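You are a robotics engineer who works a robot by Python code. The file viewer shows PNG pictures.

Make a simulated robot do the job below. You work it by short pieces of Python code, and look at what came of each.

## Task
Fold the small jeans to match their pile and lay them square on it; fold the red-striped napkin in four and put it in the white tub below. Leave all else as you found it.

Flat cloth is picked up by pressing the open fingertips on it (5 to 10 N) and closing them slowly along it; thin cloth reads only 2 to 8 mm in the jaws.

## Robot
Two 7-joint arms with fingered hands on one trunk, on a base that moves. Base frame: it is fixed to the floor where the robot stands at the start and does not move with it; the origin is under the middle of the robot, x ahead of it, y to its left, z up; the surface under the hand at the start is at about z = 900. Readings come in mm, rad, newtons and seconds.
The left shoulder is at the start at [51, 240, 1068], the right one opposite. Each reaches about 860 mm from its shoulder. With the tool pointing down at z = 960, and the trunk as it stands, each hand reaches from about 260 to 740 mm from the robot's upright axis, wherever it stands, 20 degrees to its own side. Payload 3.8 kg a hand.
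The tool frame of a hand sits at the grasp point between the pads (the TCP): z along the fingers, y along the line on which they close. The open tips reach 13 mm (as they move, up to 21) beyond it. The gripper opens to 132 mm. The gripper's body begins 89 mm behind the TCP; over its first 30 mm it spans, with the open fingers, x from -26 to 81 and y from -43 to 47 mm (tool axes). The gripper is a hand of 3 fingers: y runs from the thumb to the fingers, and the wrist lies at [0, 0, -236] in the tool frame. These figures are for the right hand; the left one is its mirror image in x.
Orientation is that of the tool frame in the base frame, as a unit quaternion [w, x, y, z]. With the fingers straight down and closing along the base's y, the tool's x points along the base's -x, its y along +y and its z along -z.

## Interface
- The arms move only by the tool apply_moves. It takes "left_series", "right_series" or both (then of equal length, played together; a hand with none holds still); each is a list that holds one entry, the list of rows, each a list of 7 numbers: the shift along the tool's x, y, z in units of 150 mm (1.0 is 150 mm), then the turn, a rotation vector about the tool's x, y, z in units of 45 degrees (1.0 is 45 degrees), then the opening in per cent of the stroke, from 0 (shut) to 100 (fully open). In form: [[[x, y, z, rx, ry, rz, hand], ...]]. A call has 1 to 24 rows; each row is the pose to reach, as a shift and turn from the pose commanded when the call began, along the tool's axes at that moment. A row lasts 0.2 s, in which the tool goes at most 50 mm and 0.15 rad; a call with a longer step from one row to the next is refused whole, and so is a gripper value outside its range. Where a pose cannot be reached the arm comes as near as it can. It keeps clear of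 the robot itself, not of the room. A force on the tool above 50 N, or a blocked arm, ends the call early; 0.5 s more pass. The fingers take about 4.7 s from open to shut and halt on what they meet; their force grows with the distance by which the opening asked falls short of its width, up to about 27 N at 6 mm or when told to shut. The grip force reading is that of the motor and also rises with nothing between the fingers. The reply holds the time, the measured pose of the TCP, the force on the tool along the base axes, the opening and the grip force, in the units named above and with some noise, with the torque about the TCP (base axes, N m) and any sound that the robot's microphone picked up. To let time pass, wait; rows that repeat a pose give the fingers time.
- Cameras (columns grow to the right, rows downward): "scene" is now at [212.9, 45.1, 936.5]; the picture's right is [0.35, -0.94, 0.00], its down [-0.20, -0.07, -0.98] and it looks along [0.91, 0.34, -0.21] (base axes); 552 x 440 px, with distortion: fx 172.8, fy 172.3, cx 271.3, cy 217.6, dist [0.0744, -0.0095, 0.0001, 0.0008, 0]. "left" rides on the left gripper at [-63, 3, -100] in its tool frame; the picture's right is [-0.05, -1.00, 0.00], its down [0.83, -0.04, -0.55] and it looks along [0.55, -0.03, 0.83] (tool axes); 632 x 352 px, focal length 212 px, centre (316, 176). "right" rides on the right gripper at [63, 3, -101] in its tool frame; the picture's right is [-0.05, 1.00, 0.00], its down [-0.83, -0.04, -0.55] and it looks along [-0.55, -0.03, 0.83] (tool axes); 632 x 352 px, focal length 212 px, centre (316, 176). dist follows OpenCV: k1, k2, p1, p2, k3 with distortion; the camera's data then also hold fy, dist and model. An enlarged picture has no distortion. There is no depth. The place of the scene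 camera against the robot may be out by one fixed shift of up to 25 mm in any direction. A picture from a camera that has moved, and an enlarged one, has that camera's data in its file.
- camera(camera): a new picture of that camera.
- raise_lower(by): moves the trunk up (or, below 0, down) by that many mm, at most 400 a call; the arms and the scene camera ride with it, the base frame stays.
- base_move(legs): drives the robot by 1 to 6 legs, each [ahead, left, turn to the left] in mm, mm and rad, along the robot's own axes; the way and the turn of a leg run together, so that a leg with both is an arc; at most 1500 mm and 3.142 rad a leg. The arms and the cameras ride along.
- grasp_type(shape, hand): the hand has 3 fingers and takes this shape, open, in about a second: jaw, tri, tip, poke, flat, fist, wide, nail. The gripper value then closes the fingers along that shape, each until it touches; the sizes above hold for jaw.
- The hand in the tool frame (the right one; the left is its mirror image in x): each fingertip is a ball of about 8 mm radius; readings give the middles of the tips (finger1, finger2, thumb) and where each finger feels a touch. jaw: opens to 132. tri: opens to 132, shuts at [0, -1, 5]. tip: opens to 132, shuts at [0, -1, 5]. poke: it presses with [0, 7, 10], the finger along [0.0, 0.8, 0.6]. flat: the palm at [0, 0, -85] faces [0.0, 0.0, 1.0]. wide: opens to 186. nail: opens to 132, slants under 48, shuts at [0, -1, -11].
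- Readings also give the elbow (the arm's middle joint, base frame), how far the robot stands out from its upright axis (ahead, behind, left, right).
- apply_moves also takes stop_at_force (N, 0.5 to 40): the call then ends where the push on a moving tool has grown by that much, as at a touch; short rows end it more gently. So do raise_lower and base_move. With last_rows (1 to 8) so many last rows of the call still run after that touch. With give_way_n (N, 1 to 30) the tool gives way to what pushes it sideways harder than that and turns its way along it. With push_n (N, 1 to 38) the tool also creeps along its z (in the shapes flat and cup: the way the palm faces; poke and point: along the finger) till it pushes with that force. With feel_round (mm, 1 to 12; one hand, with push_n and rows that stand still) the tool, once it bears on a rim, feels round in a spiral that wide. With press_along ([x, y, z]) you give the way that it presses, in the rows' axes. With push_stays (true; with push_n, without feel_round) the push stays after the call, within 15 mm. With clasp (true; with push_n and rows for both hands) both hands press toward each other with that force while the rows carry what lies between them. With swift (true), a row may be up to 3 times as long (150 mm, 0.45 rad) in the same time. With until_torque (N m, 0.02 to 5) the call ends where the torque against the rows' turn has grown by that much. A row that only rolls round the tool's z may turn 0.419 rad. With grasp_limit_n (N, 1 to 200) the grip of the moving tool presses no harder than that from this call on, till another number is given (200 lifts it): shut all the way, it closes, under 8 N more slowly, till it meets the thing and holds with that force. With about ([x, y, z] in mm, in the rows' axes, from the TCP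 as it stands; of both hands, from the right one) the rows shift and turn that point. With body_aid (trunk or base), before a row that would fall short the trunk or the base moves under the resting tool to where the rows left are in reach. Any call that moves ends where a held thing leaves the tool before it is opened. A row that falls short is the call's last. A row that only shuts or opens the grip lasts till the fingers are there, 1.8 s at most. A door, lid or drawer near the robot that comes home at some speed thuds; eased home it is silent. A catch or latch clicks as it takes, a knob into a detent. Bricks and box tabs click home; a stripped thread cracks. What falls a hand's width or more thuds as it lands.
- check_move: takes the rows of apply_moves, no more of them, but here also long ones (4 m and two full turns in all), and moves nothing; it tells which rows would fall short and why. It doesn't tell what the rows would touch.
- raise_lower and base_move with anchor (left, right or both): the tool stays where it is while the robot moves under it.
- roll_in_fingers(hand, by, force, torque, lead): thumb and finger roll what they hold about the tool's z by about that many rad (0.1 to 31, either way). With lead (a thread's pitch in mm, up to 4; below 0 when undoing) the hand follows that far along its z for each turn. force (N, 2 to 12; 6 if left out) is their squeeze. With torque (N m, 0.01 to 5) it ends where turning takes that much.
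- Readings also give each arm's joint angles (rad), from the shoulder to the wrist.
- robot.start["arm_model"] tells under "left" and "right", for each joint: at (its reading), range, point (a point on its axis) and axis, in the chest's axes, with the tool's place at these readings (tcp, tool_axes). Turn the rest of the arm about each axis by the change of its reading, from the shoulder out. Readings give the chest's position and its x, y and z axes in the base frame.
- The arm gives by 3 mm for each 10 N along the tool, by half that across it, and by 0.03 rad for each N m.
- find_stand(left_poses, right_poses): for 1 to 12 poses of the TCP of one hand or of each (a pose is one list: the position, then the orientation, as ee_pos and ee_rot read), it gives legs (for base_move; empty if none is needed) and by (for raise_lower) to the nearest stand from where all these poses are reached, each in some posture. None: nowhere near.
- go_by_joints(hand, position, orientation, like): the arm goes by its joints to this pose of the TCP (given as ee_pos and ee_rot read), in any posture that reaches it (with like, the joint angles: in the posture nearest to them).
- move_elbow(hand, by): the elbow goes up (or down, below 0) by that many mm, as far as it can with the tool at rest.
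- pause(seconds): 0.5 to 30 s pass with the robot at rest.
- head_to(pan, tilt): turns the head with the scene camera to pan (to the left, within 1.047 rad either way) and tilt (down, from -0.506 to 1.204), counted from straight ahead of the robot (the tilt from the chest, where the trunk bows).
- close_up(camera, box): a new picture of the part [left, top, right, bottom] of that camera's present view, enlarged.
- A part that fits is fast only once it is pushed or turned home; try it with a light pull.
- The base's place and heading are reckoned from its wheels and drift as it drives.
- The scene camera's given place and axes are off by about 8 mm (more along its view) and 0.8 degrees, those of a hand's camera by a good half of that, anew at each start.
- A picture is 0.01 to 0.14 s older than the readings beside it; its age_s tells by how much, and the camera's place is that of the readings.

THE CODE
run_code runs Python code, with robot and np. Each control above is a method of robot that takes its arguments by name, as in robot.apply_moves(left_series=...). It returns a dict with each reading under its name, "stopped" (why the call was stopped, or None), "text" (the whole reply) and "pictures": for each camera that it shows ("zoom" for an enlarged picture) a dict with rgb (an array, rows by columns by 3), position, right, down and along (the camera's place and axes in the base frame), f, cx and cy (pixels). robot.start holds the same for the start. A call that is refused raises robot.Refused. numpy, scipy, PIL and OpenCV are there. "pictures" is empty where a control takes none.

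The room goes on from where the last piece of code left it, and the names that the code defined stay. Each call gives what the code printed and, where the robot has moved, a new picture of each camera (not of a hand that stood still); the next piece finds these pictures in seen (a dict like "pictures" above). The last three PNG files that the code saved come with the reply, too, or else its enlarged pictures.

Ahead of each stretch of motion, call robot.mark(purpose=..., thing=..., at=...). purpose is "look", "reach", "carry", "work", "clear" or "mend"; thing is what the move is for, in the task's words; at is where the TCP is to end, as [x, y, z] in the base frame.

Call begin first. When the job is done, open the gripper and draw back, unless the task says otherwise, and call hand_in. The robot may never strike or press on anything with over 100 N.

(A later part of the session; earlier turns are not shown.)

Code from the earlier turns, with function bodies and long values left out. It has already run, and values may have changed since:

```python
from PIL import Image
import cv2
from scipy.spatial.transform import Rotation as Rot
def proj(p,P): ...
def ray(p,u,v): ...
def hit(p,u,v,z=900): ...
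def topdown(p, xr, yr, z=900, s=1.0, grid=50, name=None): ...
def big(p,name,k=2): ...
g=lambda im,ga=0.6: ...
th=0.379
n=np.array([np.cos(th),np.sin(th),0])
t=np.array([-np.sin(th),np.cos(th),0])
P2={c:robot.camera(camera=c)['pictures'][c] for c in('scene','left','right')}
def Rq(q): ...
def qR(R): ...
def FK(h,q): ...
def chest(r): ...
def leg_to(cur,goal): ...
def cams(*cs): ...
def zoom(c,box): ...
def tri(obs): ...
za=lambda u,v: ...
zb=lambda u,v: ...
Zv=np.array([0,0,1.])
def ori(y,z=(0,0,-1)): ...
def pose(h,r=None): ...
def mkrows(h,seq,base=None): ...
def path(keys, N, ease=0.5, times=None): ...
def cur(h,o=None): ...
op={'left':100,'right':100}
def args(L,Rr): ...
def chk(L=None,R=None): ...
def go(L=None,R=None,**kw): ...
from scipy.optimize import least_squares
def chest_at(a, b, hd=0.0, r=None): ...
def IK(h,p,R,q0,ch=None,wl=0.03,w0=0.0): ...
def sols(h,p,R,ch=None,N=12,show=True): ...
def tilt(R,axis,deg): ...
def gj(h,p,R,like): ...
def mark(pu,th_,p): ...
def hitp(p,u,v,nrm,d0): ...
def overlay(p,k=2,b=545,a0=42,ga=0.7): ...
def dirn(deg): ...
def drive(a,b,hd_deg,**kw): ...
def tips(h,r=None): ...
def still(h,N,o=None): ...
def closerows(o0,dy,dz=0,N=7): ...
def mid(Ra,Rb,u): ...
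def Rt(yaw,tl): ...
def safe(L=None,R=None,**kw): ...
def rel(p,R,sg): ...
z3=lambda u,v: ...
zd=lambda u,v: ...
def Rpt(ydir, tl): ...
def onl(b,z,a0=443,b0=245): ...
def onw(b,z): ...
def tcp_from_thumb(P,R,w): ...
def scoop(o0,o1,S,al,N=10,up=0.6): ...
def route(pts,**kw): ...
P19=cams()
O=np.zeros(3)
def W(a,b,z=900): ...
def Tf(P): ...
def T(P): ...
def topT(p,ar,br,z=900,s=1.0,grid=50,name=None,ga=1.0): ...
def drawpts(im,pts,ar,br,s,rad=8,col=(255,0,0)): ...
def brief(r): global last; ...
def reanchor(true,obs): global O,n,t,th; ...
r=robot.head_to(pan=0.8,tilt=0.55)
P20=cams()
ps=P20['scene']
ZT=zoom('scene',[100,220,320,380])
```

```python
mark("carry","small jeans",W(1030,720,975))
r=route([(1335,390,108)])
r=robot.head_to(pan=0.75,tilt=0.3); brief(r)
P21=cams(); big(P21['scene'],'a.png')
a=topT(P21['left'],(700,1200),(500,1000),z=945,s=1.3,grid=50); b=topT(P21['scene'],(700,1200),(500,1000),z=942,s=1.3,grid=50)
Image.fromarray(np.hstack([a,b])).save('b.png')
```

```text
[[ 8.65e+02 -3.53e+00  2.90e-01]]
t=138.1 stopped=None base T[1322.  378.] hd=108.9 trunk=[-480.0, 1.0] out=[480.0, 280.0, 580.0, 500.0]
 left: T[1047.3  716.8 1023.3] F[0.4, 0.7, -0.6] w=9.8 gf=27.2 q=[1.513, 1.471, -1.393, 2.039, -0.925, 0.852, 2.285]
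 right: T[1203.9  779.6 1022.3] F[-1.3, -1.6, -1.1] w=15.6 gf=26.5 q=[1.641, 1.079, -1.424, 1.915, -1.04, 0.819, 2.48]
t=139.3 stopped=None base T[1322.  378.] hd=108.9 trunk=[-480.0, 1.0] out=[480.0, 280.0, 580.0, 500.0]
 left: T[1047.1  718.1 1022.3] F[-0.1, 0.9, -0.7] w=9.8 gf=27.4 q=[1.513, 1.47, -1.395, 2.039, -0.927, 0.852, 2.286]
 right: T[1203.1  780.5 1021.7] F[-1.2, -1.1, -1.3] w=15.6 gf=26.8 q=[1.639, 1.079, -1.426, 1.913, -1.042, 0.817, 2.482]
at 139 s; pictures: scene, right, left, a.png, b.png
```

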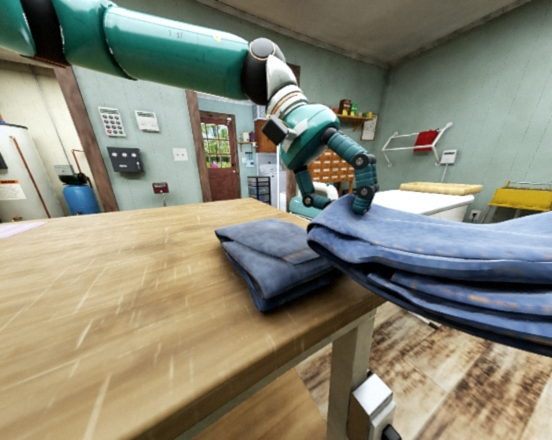

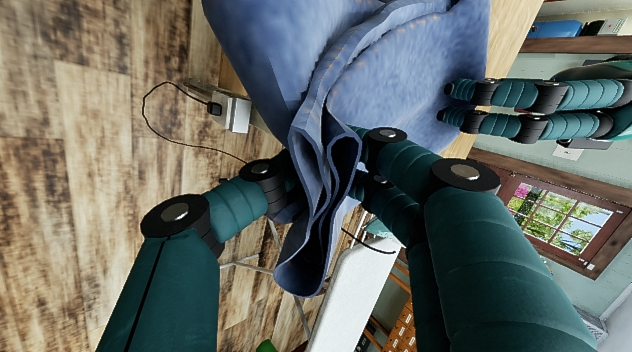

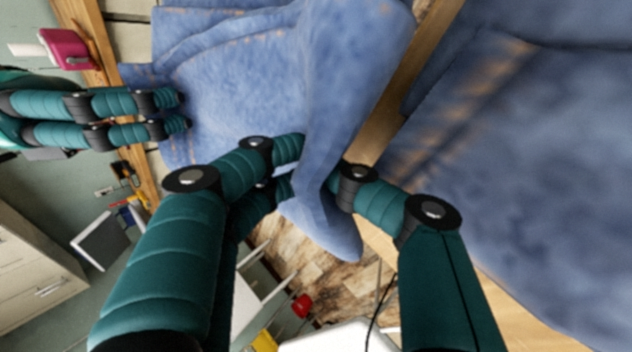

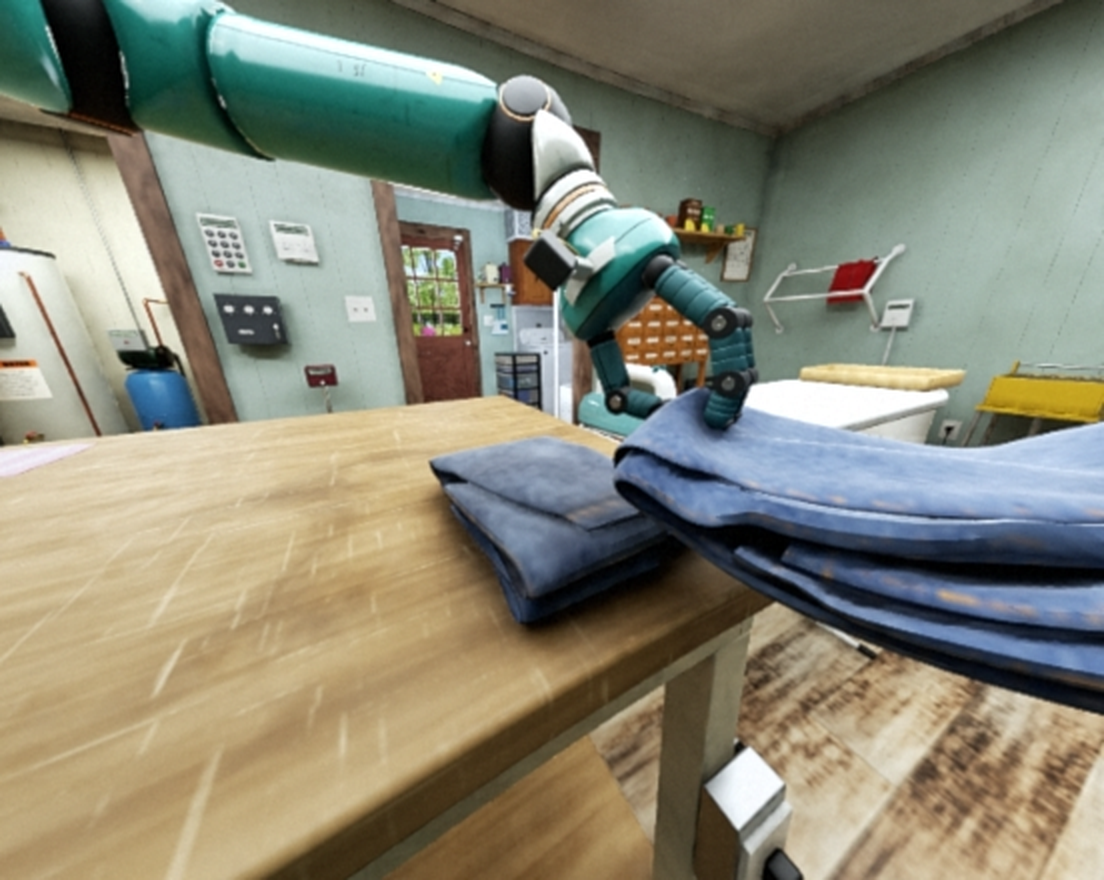

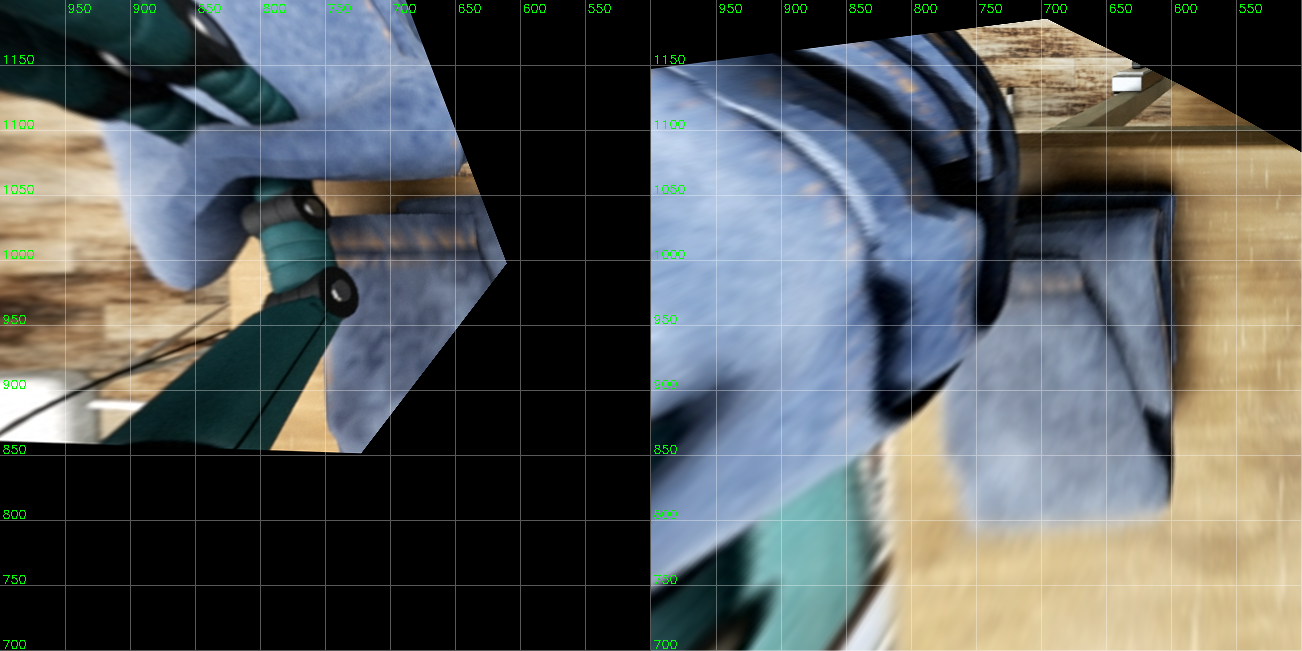

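```python
def rigid(centre,dang,N,ease=0.5,dzl=0,dzr=0,sep=None):
    pl,Rl=pose('left'); pr,Rr=pose('right'); c0=(pl+pr)/2; L=[];R_=[]
    u=np.arange(1,N+1)/N; u=(1-ease)*u+ease*(3*u*u-2*u**3)
    d0=np.linalg.norm(pl-pr)
    for x in u:
        Rz=Rot.from_rotvec([0,0,np.radians(dang)*x]).as_matrix(); c=c0+(centre-c0)*x
        k=1 if sep is None else 1+(sep/d0-1)*x
        L.append((c+Rz@(pl-c0)*k+dzl*x*Zv,Rz@Rl,op['left'])); R_.append((c+Rz@(pr-c0)*k+dzr*x*Zv,Rz@Rr,op['right']))
    return L,R_
def pairang():
    d=pose('left')[0]-pose('right')[0]; return np.degrees(np.arctan2(d@t,d@n))%360
print(pairang())
L,R_=rigid(W(927.5,660,1012),180-pairang(),12)
r=safe(L,R_)
P22=cams(); big(zoom('scene',[160,150,460,360]),'a.png')
```

```text
201.7982024081268
t=142.1 stopped=None base T[1322.  378.] hd=108.9 trunk=[-480.0, 1.0] out=[510.0, 280.0, 590.0, 310.0]
 left: T[ 843.3  659.1 1012.9] F[0.5, 0.1, -0.6] w=9.8 gf=26.4 q=[1.332, 1.524, -1.319, 1.395, -0.691, 1.545, 1.347]
 right: T[1011.9  659.4 1011.5] F[-1.2, -0.2, -0.9] w=15.6 gf=27.2 q=[2.543, 0.262, -2.187, 1.868, -0.482, -0.061, 3.028]
at 142 s; pictures: scene, right, left, a.png
```

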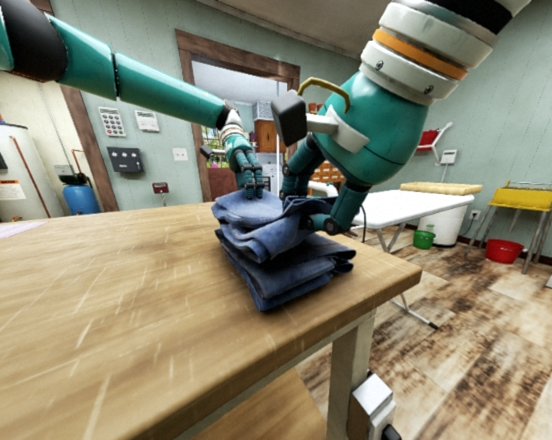

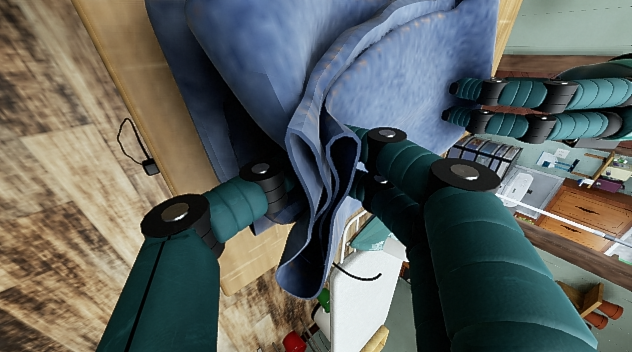

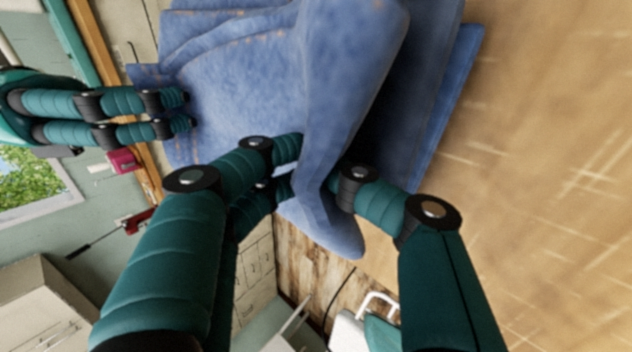

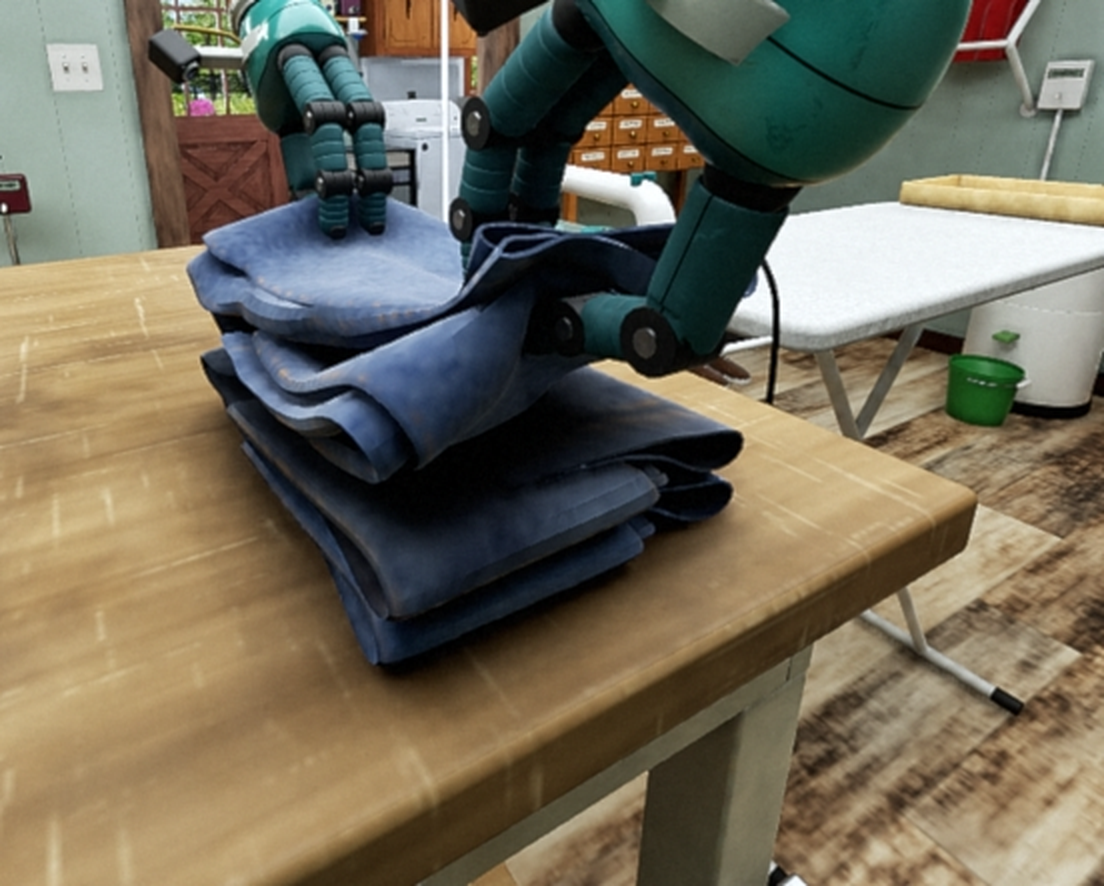

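```python
ar=(760,1100);br=(540,800)
ims=[topT(P22['left'],ar,br,z=936,s=1.6,grid=20,ga=0.7),topT(P22['left'],ar,br,z=908,s=1.6,grid=20,ga=0.7),topT(P22['right'],ar,br,z=936,s=1.6,grid=20,ga=0.6)]
Image.fromarray(np.hstack(ims)).save('a.png')
Image.fromarray(g(zoom('right',[130,0,370,260])['rgb'],0.6)).resize((1264,704),Image.LANCZOS).save('b.png')
ZP=zoom('scene',[160,150,460,360])
_=topT(ZP,(760,1120),(520,900),z=928,s=2.4,grid=20,ga=0.6,name='c.png')
for h in('left','right'): print(h,T(P22[h]['position']),[np.round(proj(ZP,x)*2) for x in tips(h)])
```

```text
left [ 782.  595. 1092.] [array([296., 223.]), array([341., 222.]), array([308., 238.])]
right [1075.  598. 1092.] [array([445., 297.]), array([504., 288.]), array([513., 355.])]
at 142 s; pictures: a.png, b.png, c.png
```

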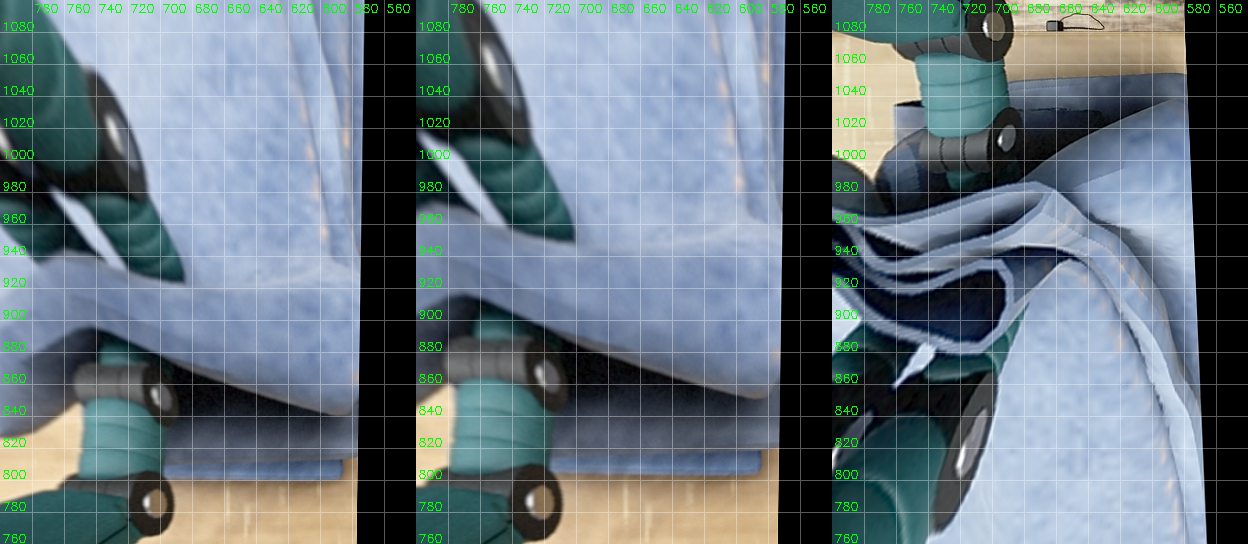

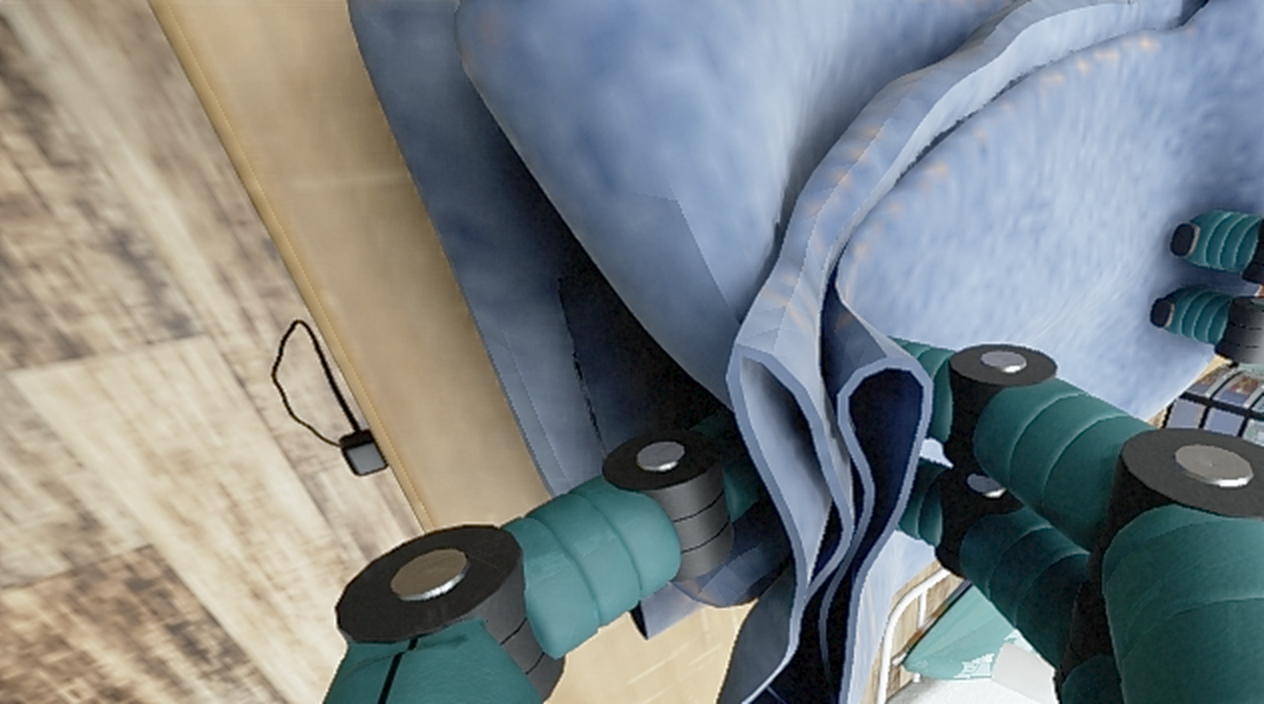

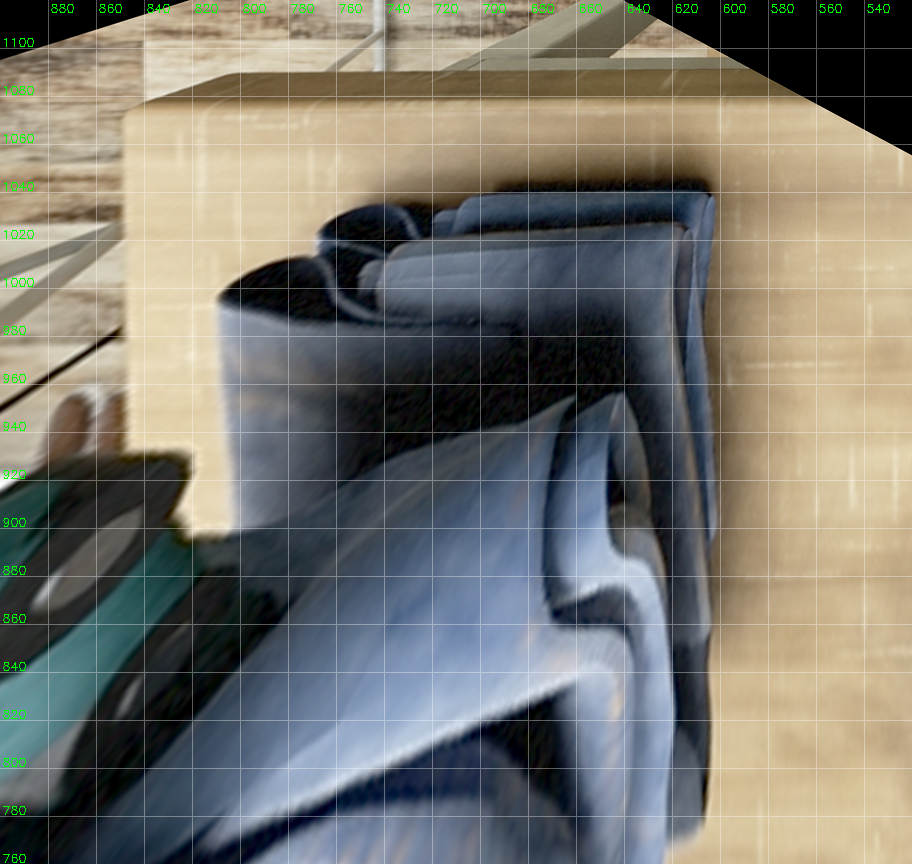

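```python
r=robot.camera(camera='scene'); brief(last)
pl_,Rl_=pose('left'); pr_,Rr_=pose('right')
L=path([cur('left'),(W(843.5,665,972),Rl_,0)],6); R_=path([cur('right'),(W(1012.5,665,977),Rr_,0)],6)
chk(L,R_)
# way out: thumbs slide outward, then up
for tl in (40,35,30):
    L2=L+path([L[-1],(W(808,665,982),Rpt(n,tl),30),(W(790,665,1040),Rpt(n,tl),35)],8)
    R2=R_+path([R_[-1],(W(1052,665,987),Rpt(-n,tl),34),(W(1070,665,1040),Rpt(-n,tl),38)],8)
    print(tl); chk(L2,R2)
print(np.round(Rl_.T@np.array([n,t,Zv]).T,2),np.round(Rr_.T@np.array([n,t,Zv]).T,2))
```

```text
t=142.1 stopped=None base T[1322.  378.] hd=108.9 trunk=[-480.0, 1.0] out=[510.0, 280.0, 590.0, 310.0]
 left: T[ 843.3  659.1 1012.9] F[0.5, 0.1, -0.6] w=9.8 gf=26.4 q=[1.332, 1.524, -1.319, 1.395, -0.691, 1.545, 1.347]
 right: T[1011.9  659.4 1011.5] F[-1.2, -0.2, -0.9] w=15.6 gf=27.2 q=[2.543, 0.262, -2.187, 1.868, -0.482, -0.061, 3.028]
every row is in reach
left fingertips at the last pose, as now bent (base frame): [[473.0, 955.0, 976.0], [462.0, 976.0, 976.0], [453.0, 958.0, 965.0]]
right fingertips at the last pose, as now bent (base frame): [[605.0, 1016.0, 983.0], [595.0, 1038.0, 983.0], [619.0, 1036.0, 968.0]]
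40
every row is in reach
left fingertips at the last pose, as now bent (base frame): [[425.0, 932.0, 1044.0], [414.0, 953.0, 1044.0], [405.0, 936.0, 1033.0]]
right fingertips at the last pose, as now bent (base frame): [[657.0, 1041.0, 1046.0], [647.0, 1062.0, 1046.0], [671.0, 1060.0, 1031.0]]
35
every row is in reach
left fingertips at the last pose, as now bent (base frame): [[425.0, 932.0, 1043.0], [414.0, 954.0, 1043.0], [404.0, 936.0, 1034.0]]
right fingertips at the last pose, as now bent (base frame): [[657.0, 1040.0, 1045.0], [647.0, 1062.0, 1045.0], [672.0, 1060.0, 1032.0]]
30
every row is in reach
left fingertips at the last pose, as now bent (base frame): [[425.0, 932.0, 1042.0], [414.0, 954.0, 1042.0], [404.0, 935.0, 1034.0]]
right fingertips at the last pose, as now bent (base frame): [[657.0, 1040.0, 1044.0], [647.0, 1062.0, 1044.0], [672.0, 1061.0, 1033.0]]
[[-0.01  1.    0.  ]
 [ 0.77  0.01  0.64]
 [ 0.64  0.01 -0.77]] [[ 0.01 -1.    0.  ]
 [-0.77 -0.01  0.64]
 [-0.64 -0.01 -0.77]]
at 142 s; pictures: scene
```

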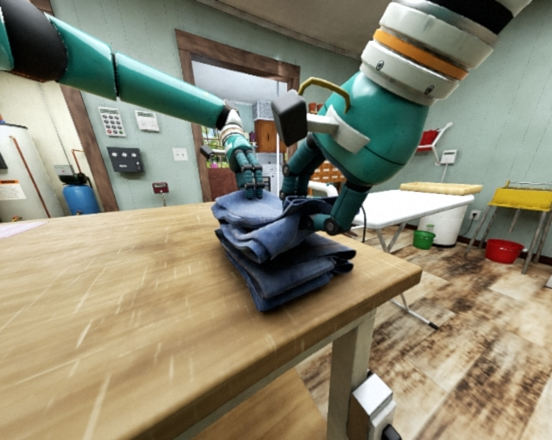

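```python
mark("carry","small jeans",W(1012.5,665,975))
pl_,Rl_=pose('left'); pr_,Rr_=pose('right')
L=path([cur('left'),(W(843.4,664,998),Rl_,0),(W(843.5,665,970),Rl_,0)],7); R_=path([cur('right'),(W(1012.3,664,999),Rr_,0),(W(1012.5,665,975),Rr_,0)],7)
r=safe(L,R_,stop_at_force=4)
print([l for l in r['text'].split('\n') if 'touch' in l],[T(x) for x in tips('left')],[T(x) for x in tips('right')])
P23=cams(); Image.fromarray(g(zoom('scene',[180,160,400,330])['rgb'],0.7)).resize((1104,886),Image.LANCZOS).save('a.png')
```

```text
t=144.9 stopped=stopped in row 7 (right hand): the force on the tool changed by as much as was asked; the commanded pose now lies on the row's line, as far along as the tool got base T[1322.  378.] hd=108.9 trunk=[-480.0, 1.0] out=[510.0, 280.0, 590.0, 310.0]
 left: T[843.8 664.7 975.9] F[-0.6, -0.8, 2.1] w=9.8 gf=26.9 q=[1.276, 1.475, -1.333, 1.365, -0.709, 1.489, 1.306]
 right: T[1013.3  664.9  981.2] F[-0.2, -0.1, 1.5] w=15.6 gf=26.9 q=[2.468, 0.229, -2.203, 1.852, -0.3, -0.11, 2.803]
 stopped in row 7 (right hand): the force on the tool changed by as much as was asked; the commanded pose now lies on the row's line, as far along as the tool got
[] [array([854., 653., 980.]), array([854., 677., 979.]), array([839., 664., 969.])] [array([1000.,  653.,  986.]), array([1000.,  676.,  986.]), array([1021.,  665.,  971.])]
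at 145 s; pictures: scene, right, left, a.png
```

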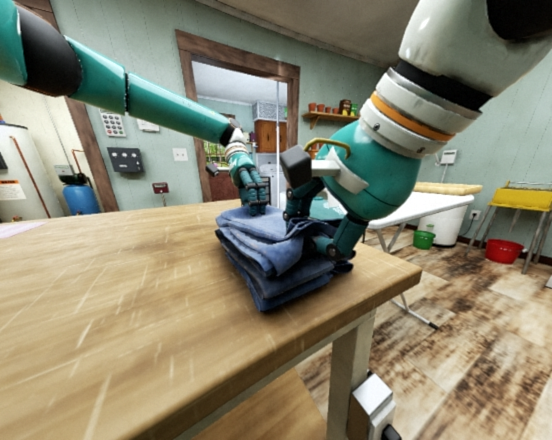

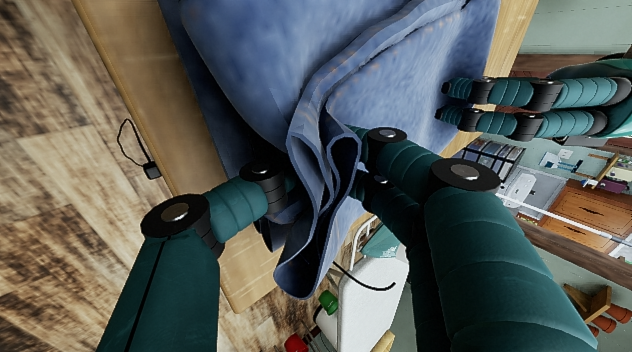

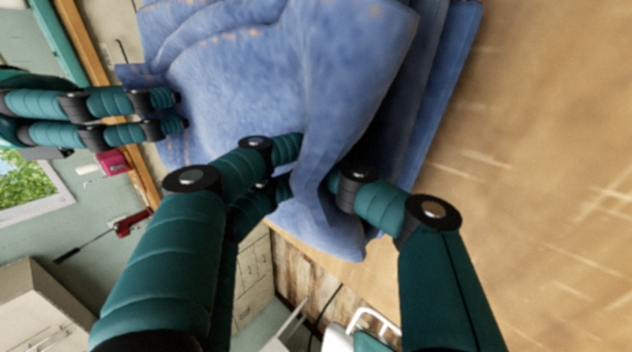

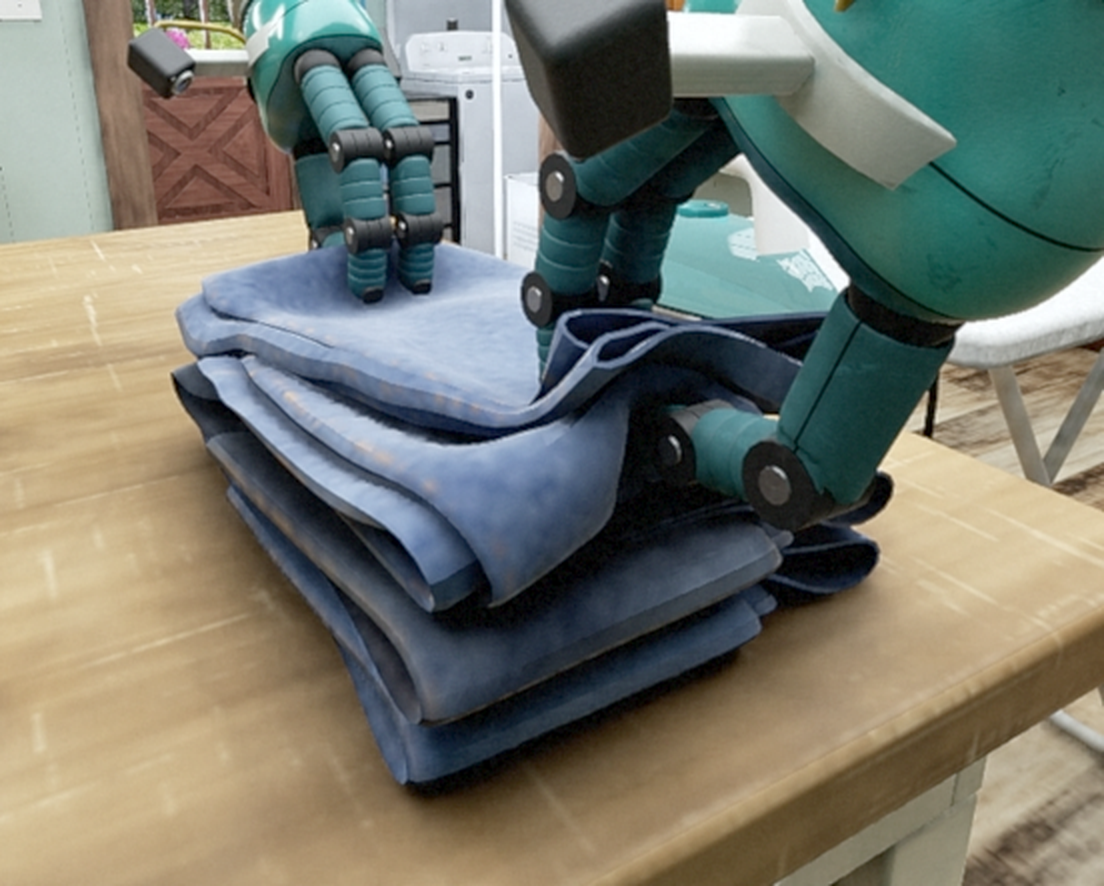

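```python
ZQ=zoom('scene',[180,160,400,330])
for nm,uv,z in [('low F1',(403,770),903),('top F1',(416,712),929),('mine F1 inner',(432,604),950),('mine F1 inner',(432,604),956),('mine F1 outer',(490,600),958),('top F2',(173,378),931),('mine F2',(178,318),955),('mine F2 low',(190,355),945)]:
    print(nm,z,T(hit(ZQ,uv[0]/2,uv[1]/2,z)))
ar=(760,1100);br=(540,800)
ims=[topT(P23['left'],ar,br,z=936,s=1.6,grid=20,ga=0.7),topT(P23['left'],ar,br,z=962,s=1.6,grid=20,ga=0.7),topT(P23['right'],ar,br,z=962,s=1.6,grid=20,ga=0.6)]
Image.fromarray(np.hstack(ims)).save('a.png')
```

```text
low F1 903 [1012.  615.  903.]
top F1 929 [1023.  614.  929.]
mine F1 inner 950 [1015.  622.  950.]
mine F1 inner 956 [1023.  618.  956.]
mine F1 outer 958 [1030.  629.  958.]
top F2 931 [793. 605. 931.]
mine F2 955 [783. 612. 955.]
mine F2 low 945 [806. 611. 945.]
at 145 s; pictures: a.png
```

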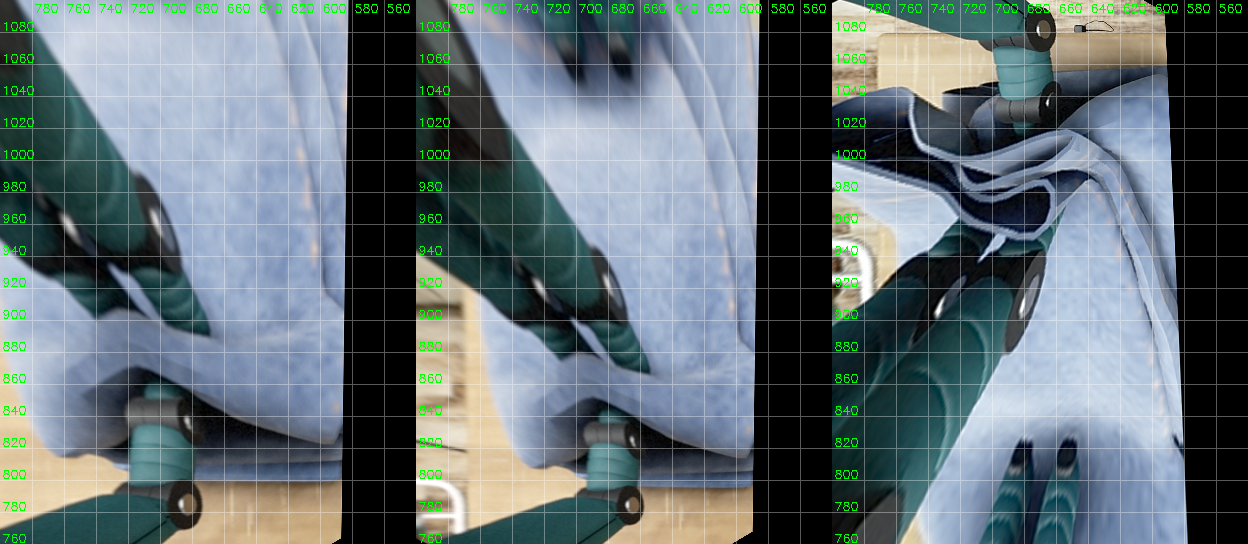

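```python
pl_,Rl_=pose('left'); pr_,Rr_=pose('right')
kl=[(pl_,Rl_,5),(pl_+12*Zv,Rl_,34),(pl_+14*Zv-34*n,Rl_,36),(pl_+70*Zv-50*n,Rpt(n,34),38)]
kr=[(pr_,Rr_,10),(pr_+14*Zv,Rr_,41),(pr_+17*Zv+37*n,Rr_,43),(pr_+70*Zv+54*n,Rpt(-n,34),43)]
L=path(kl,19,ease=0,times=[0,8,14,19]); R_=path(kr,19,ease=0,times=[0,8,14,19])
mark("clear","small jeans",R_[-1][0])
r=safe(L,R_)
P24=cams(); ZQ=zoom('scene',[180,160,400,330]); Image.fromarray(g(ZQ['rgb'],0.7)).resize((1104,886),Image.LANCZOS).save('a.png')
ar=(760,1100);br=(540,800)
ims=[topT(P24['left'],ar,br,z=962,s=1.8,grid=20,ga=0.7),topT(P24['right'],ar,br,z=962,s=1.8,grid=20,ga=0.6)]
Image.fromarray(np.hstack(ims)).save('b.png')
```

```text
t=149.3 stopped=None base T[1322.  378.] hd=108.9 trunk=[-480.0, 1.0] out=[520.0, 280.0, 600.0, 300.0]
 left: T[ 793.5  664.7 1046.1] F[-0.8, -0.5, 0.2] w=48.8 gf=0.1 q=[1.424, 1.491, -1.295, 1.216, -0.808, 1.7, 1.316]
 right: T[1067.8  664.9 1051. ] F[-0.2, -0.2, 0.3] w=55.4 gf=0.0 q=[2.679, 0.41, -2.217, 1.997, -0.068, 0.086, 2.635]
at 149 s; pictures: scene, right, left, a.png, b.png
```

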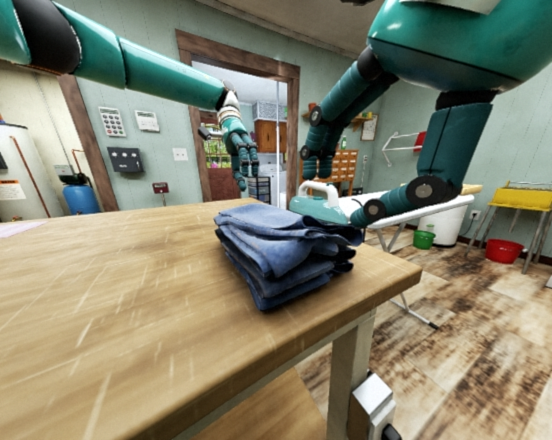

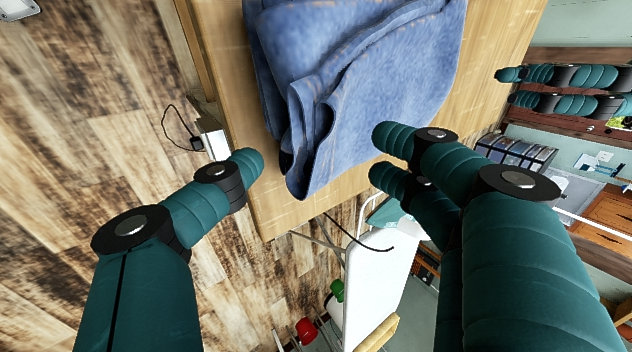

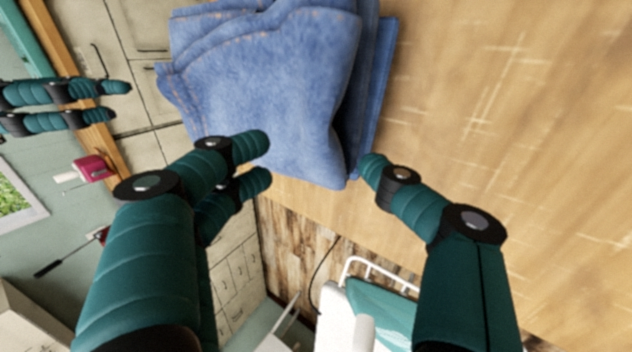

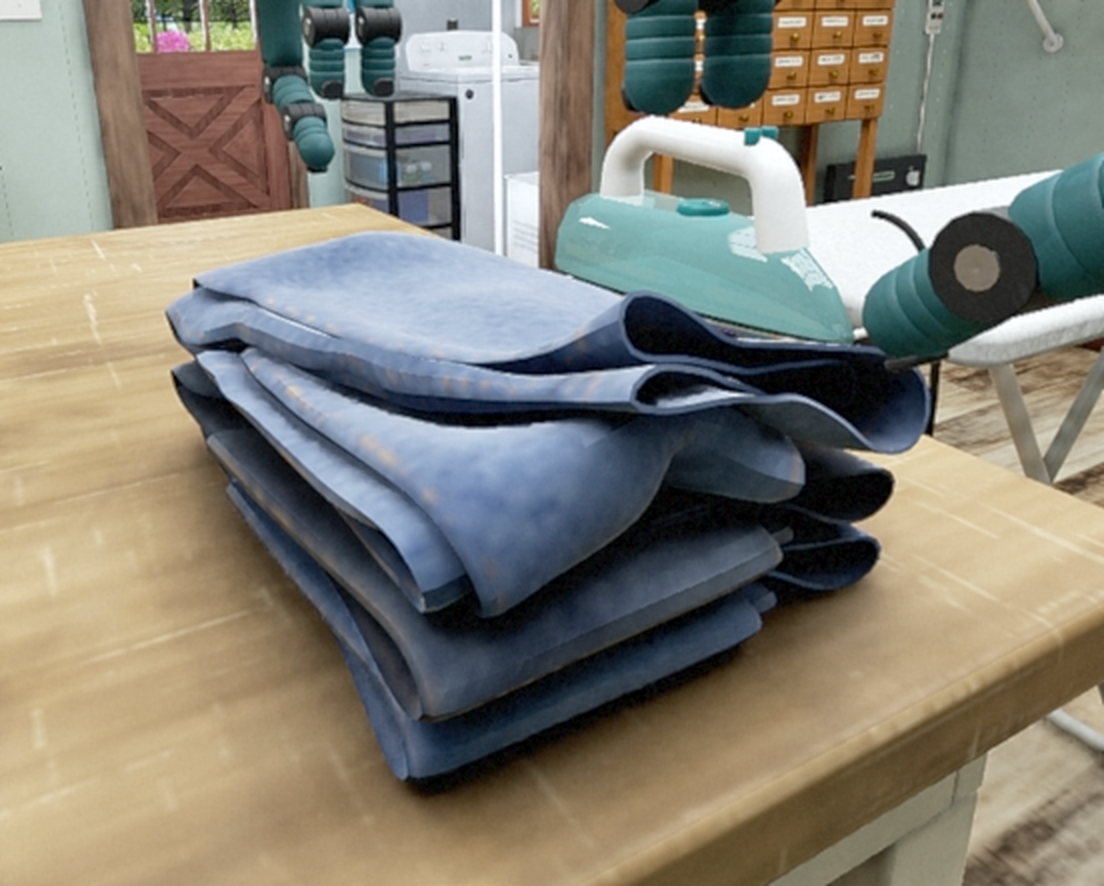

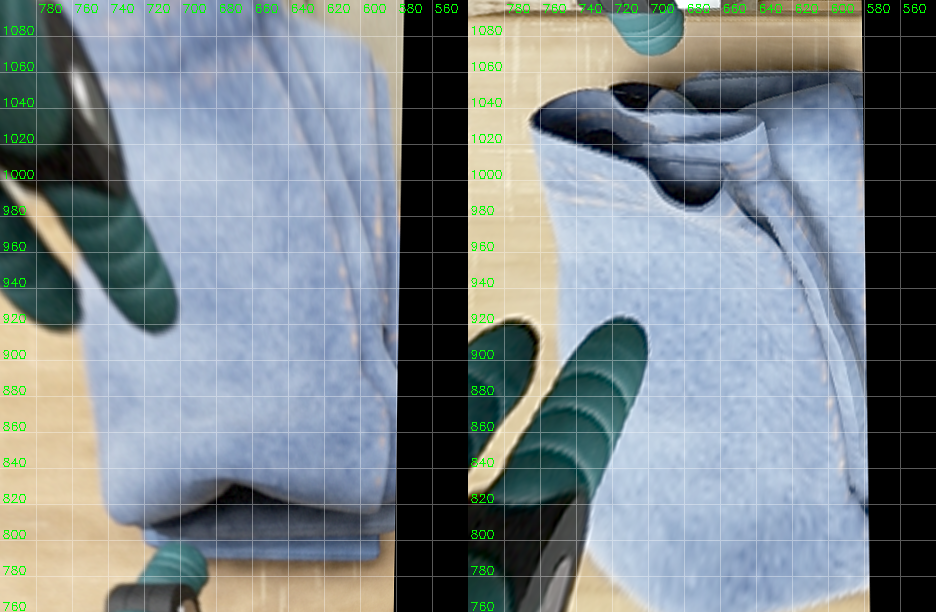

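```python
tl_,tr_=tips('left'),tips('right')
obs=[(tl_[2],(318,152)),(tr_[2],(897,318)),(tr_[0],(660,82)),(tr_[1],(737,78)),(tl_[0],(327,82)),(tl_[1],(379,80))]
for P,uv in obs: print(T(P),np.round(proj(ZQ,P)*2),uv)
def adj(p,x):
    q=dict(p); Rm=Rot.from_rotvec(x[3:]).as_matrix(); q['position']=p['position']+x[:3]
    for k in('right','down','along'): q[k]=Rm@p[k]
    return q
s=least_squares(lambda x:np.r_[np.concatenate([(proj(adj(ZQ,x),P)*2-np.array(uv))/6 for P,uv in obs]),x[:3]/15,x[3:]/0.012],np.zeros(6))
print(np.round([s.x[:3]@n,s.x[:3]@t,s.x[2]],1),np.degrees(s.x[3:]).round(2),np.round(s.fun[:12]*6))
ZQa=adj(ZQ,s.x)
ZRr=zoom('right',[220,0,480,220]); big(ZRr,'a.png')
ZLl=zoom('left',[150,0,420,220]); big(ZLl,'b.png')
for nm,uv,b in [('waist loop top',(650,293),672),('lower waist corner',(638,400),640),('F1 arch under',(672,450),660),('F2 hump',(370,232),672),('middle',(470,330),665),('waist far',(885,355),755)]:
    print(nm,T(hitp(ZQa,uv[0]/2,uv[1]/2,t,b+O@t)))
```

```text
[ 767.  665. 1024.] [276. 148.] (318, 152)
[1097.  664. 1027.] [922. 371.] (897, 318)
[1035.  653. 1067.] [622.  77.] (660, 82)
[1036.  676. 1067.] [717.  74.] (737, 78)
[ 824.  653. 1060.] [283.  72.] (327, 82)
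[ 822.  676. 1060.] [337.  70.] (379, 80)
[ 23.7 -27.4   1.2] [-0.02  0.48  0.08] [-1. -2.  6.  0. -6.  1. -4.  2.  4. -2. -1. -2.]
waist loop top [1016.  672. 1010.]
lower waist corner [1052.  640.  999.]
F1 arch under [1042.  660.  978.]
F2 hump [817. 672. 990.]
middle [927. 665. 975.]
waist far [1030.  755.  983.]
at 149 s; pictures: a.png, b.png
```

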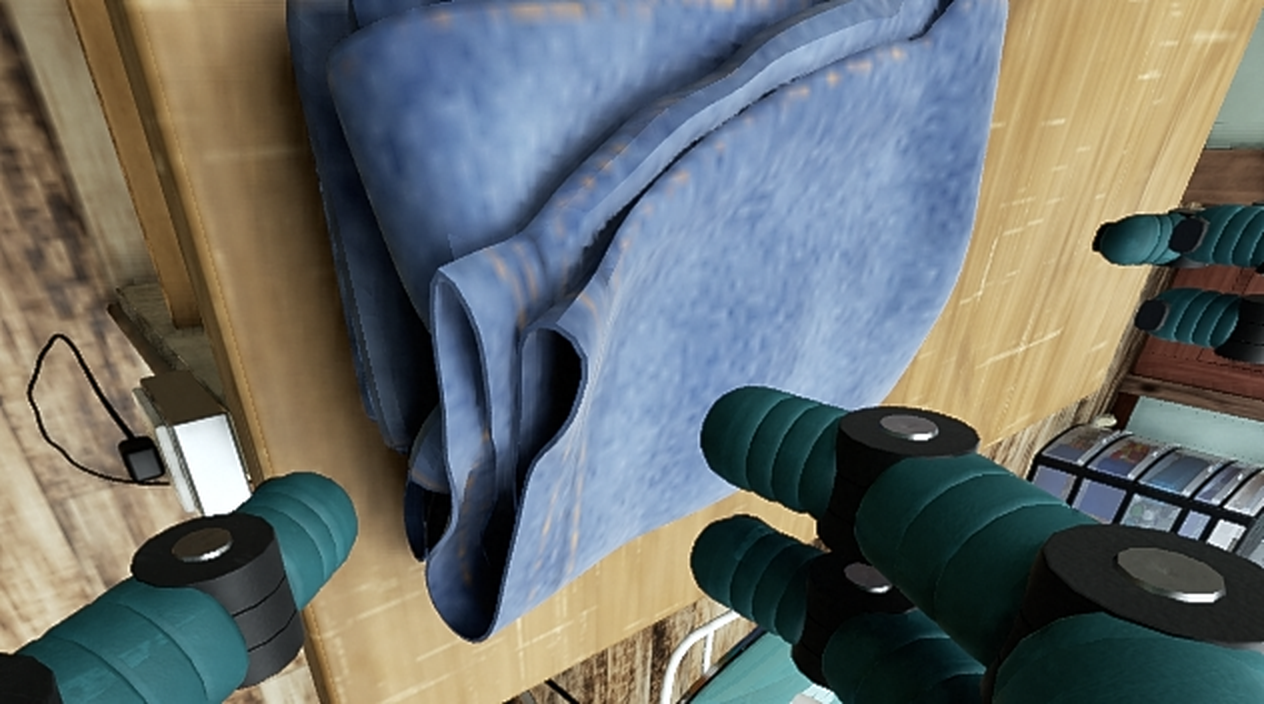

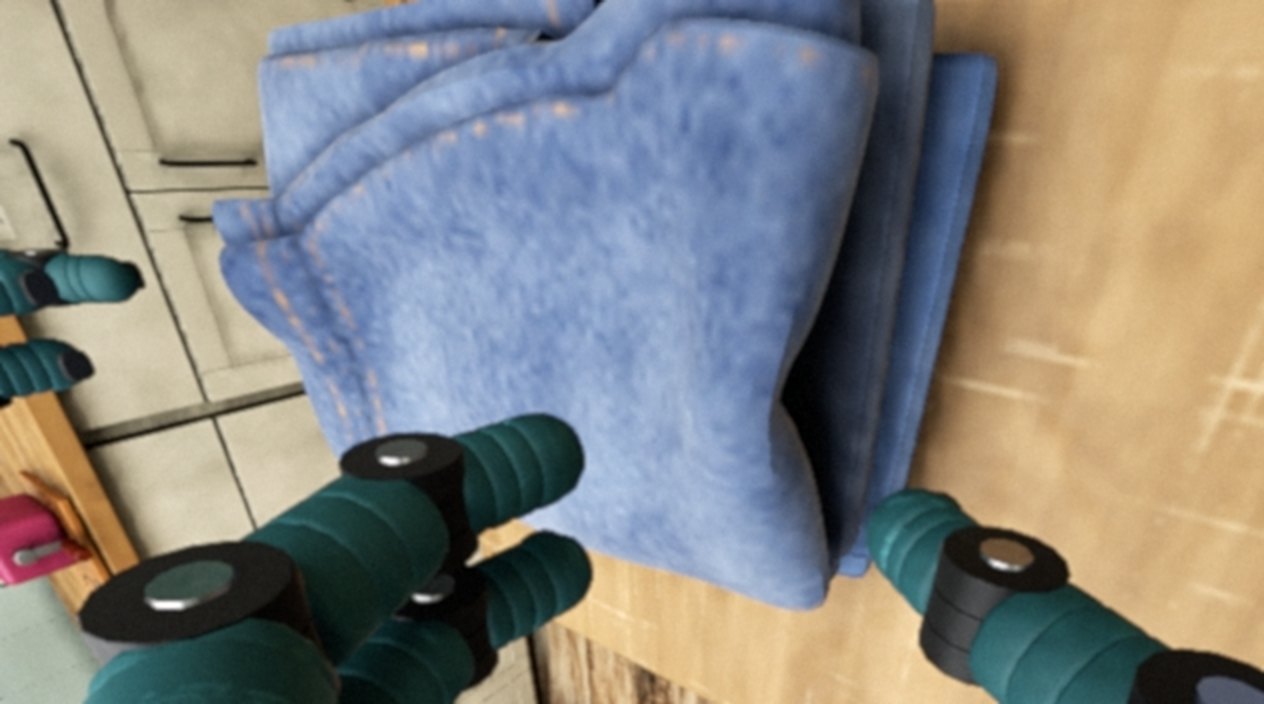

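```python
RpL=Rpt(n,14); RpR=Rpt(-n,14)
L=path([cur('left'),(W(826,669,1040),Rpt(n,20),16),(W(829,670,990),RpL,9)],12,times=[0,7,12]); R_=path([cur('right'),(W(1038,668,1058),Rpt(-n,20),18),(W(1032,668,998),RpR,9)],12,times=[0,7,12])
mark("work","small jeans",W(1030,668,982))
r=safe(L,R_)
if r:
    r=robot.apply_moves(left_series=[still('left',9)],right_series=[still('right',9)],push_n=5); brief(r)
    print([T(x) for x in tips('left')],[T(x) for x in tips('right')])
ZQ=zoom('scene',[180,160,400,330]); Image.fromarray(g(ZQ['rgb'],0.7)).resize((1104,886),Image.LANCZOS).save('a.png')
```

```text
t=152.1 stopped=None base T[1322.  378.] hd=108.9 trunk=[-480.0, 1.0] out=[500.0, 280.0, 590.0, 310.0]
 left: T[829.1 670.1 990.2] F[-0.2, -0.2, 0.1] w=10.9 gf=0.0 q=[1.431, 1.539, -1.328, 1.646, -1.131, 1.422, 1.627]
 right: T[1031.1  668.1  998.1] F[-0.4, -0.3, 0.3] w=9.4 gf=5.2 q=[2.66, 0.058, -2.279, 1.541, -0.024, 0.564, 2.735]
t=154.2 stopped=None base T[1322.  378.] hd=108.9 trunk=[-480.0, 1.0] out=[500.0, 280.0, 590.0, 310.0]
 left: T[832.4 670.4 978.6] F[-1.0, -0.2, 2.7] w=10.9 gf=0.1 q=[1.412, 1.532, -1.333, 1.658, -1.143, 1.395, 1.632]
 right: T[1028.5  667.2  986.7] F[0.2, 0.5, 1.6] w=8.6 gf=0.5 q=[2.642, 0.035, -2.285, 1.531, -0.024, 0.548, 2.737]
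[array([848., 658., 976.]), array([847., 682., 978.]), array([819., 671., 971.])] [array([1017.,  656.,  986.]), array([1016.,  679.,  986.]), array([1038.,  667.,  980.])]
at 154 s; pictures: scene, right, left, a.png
```

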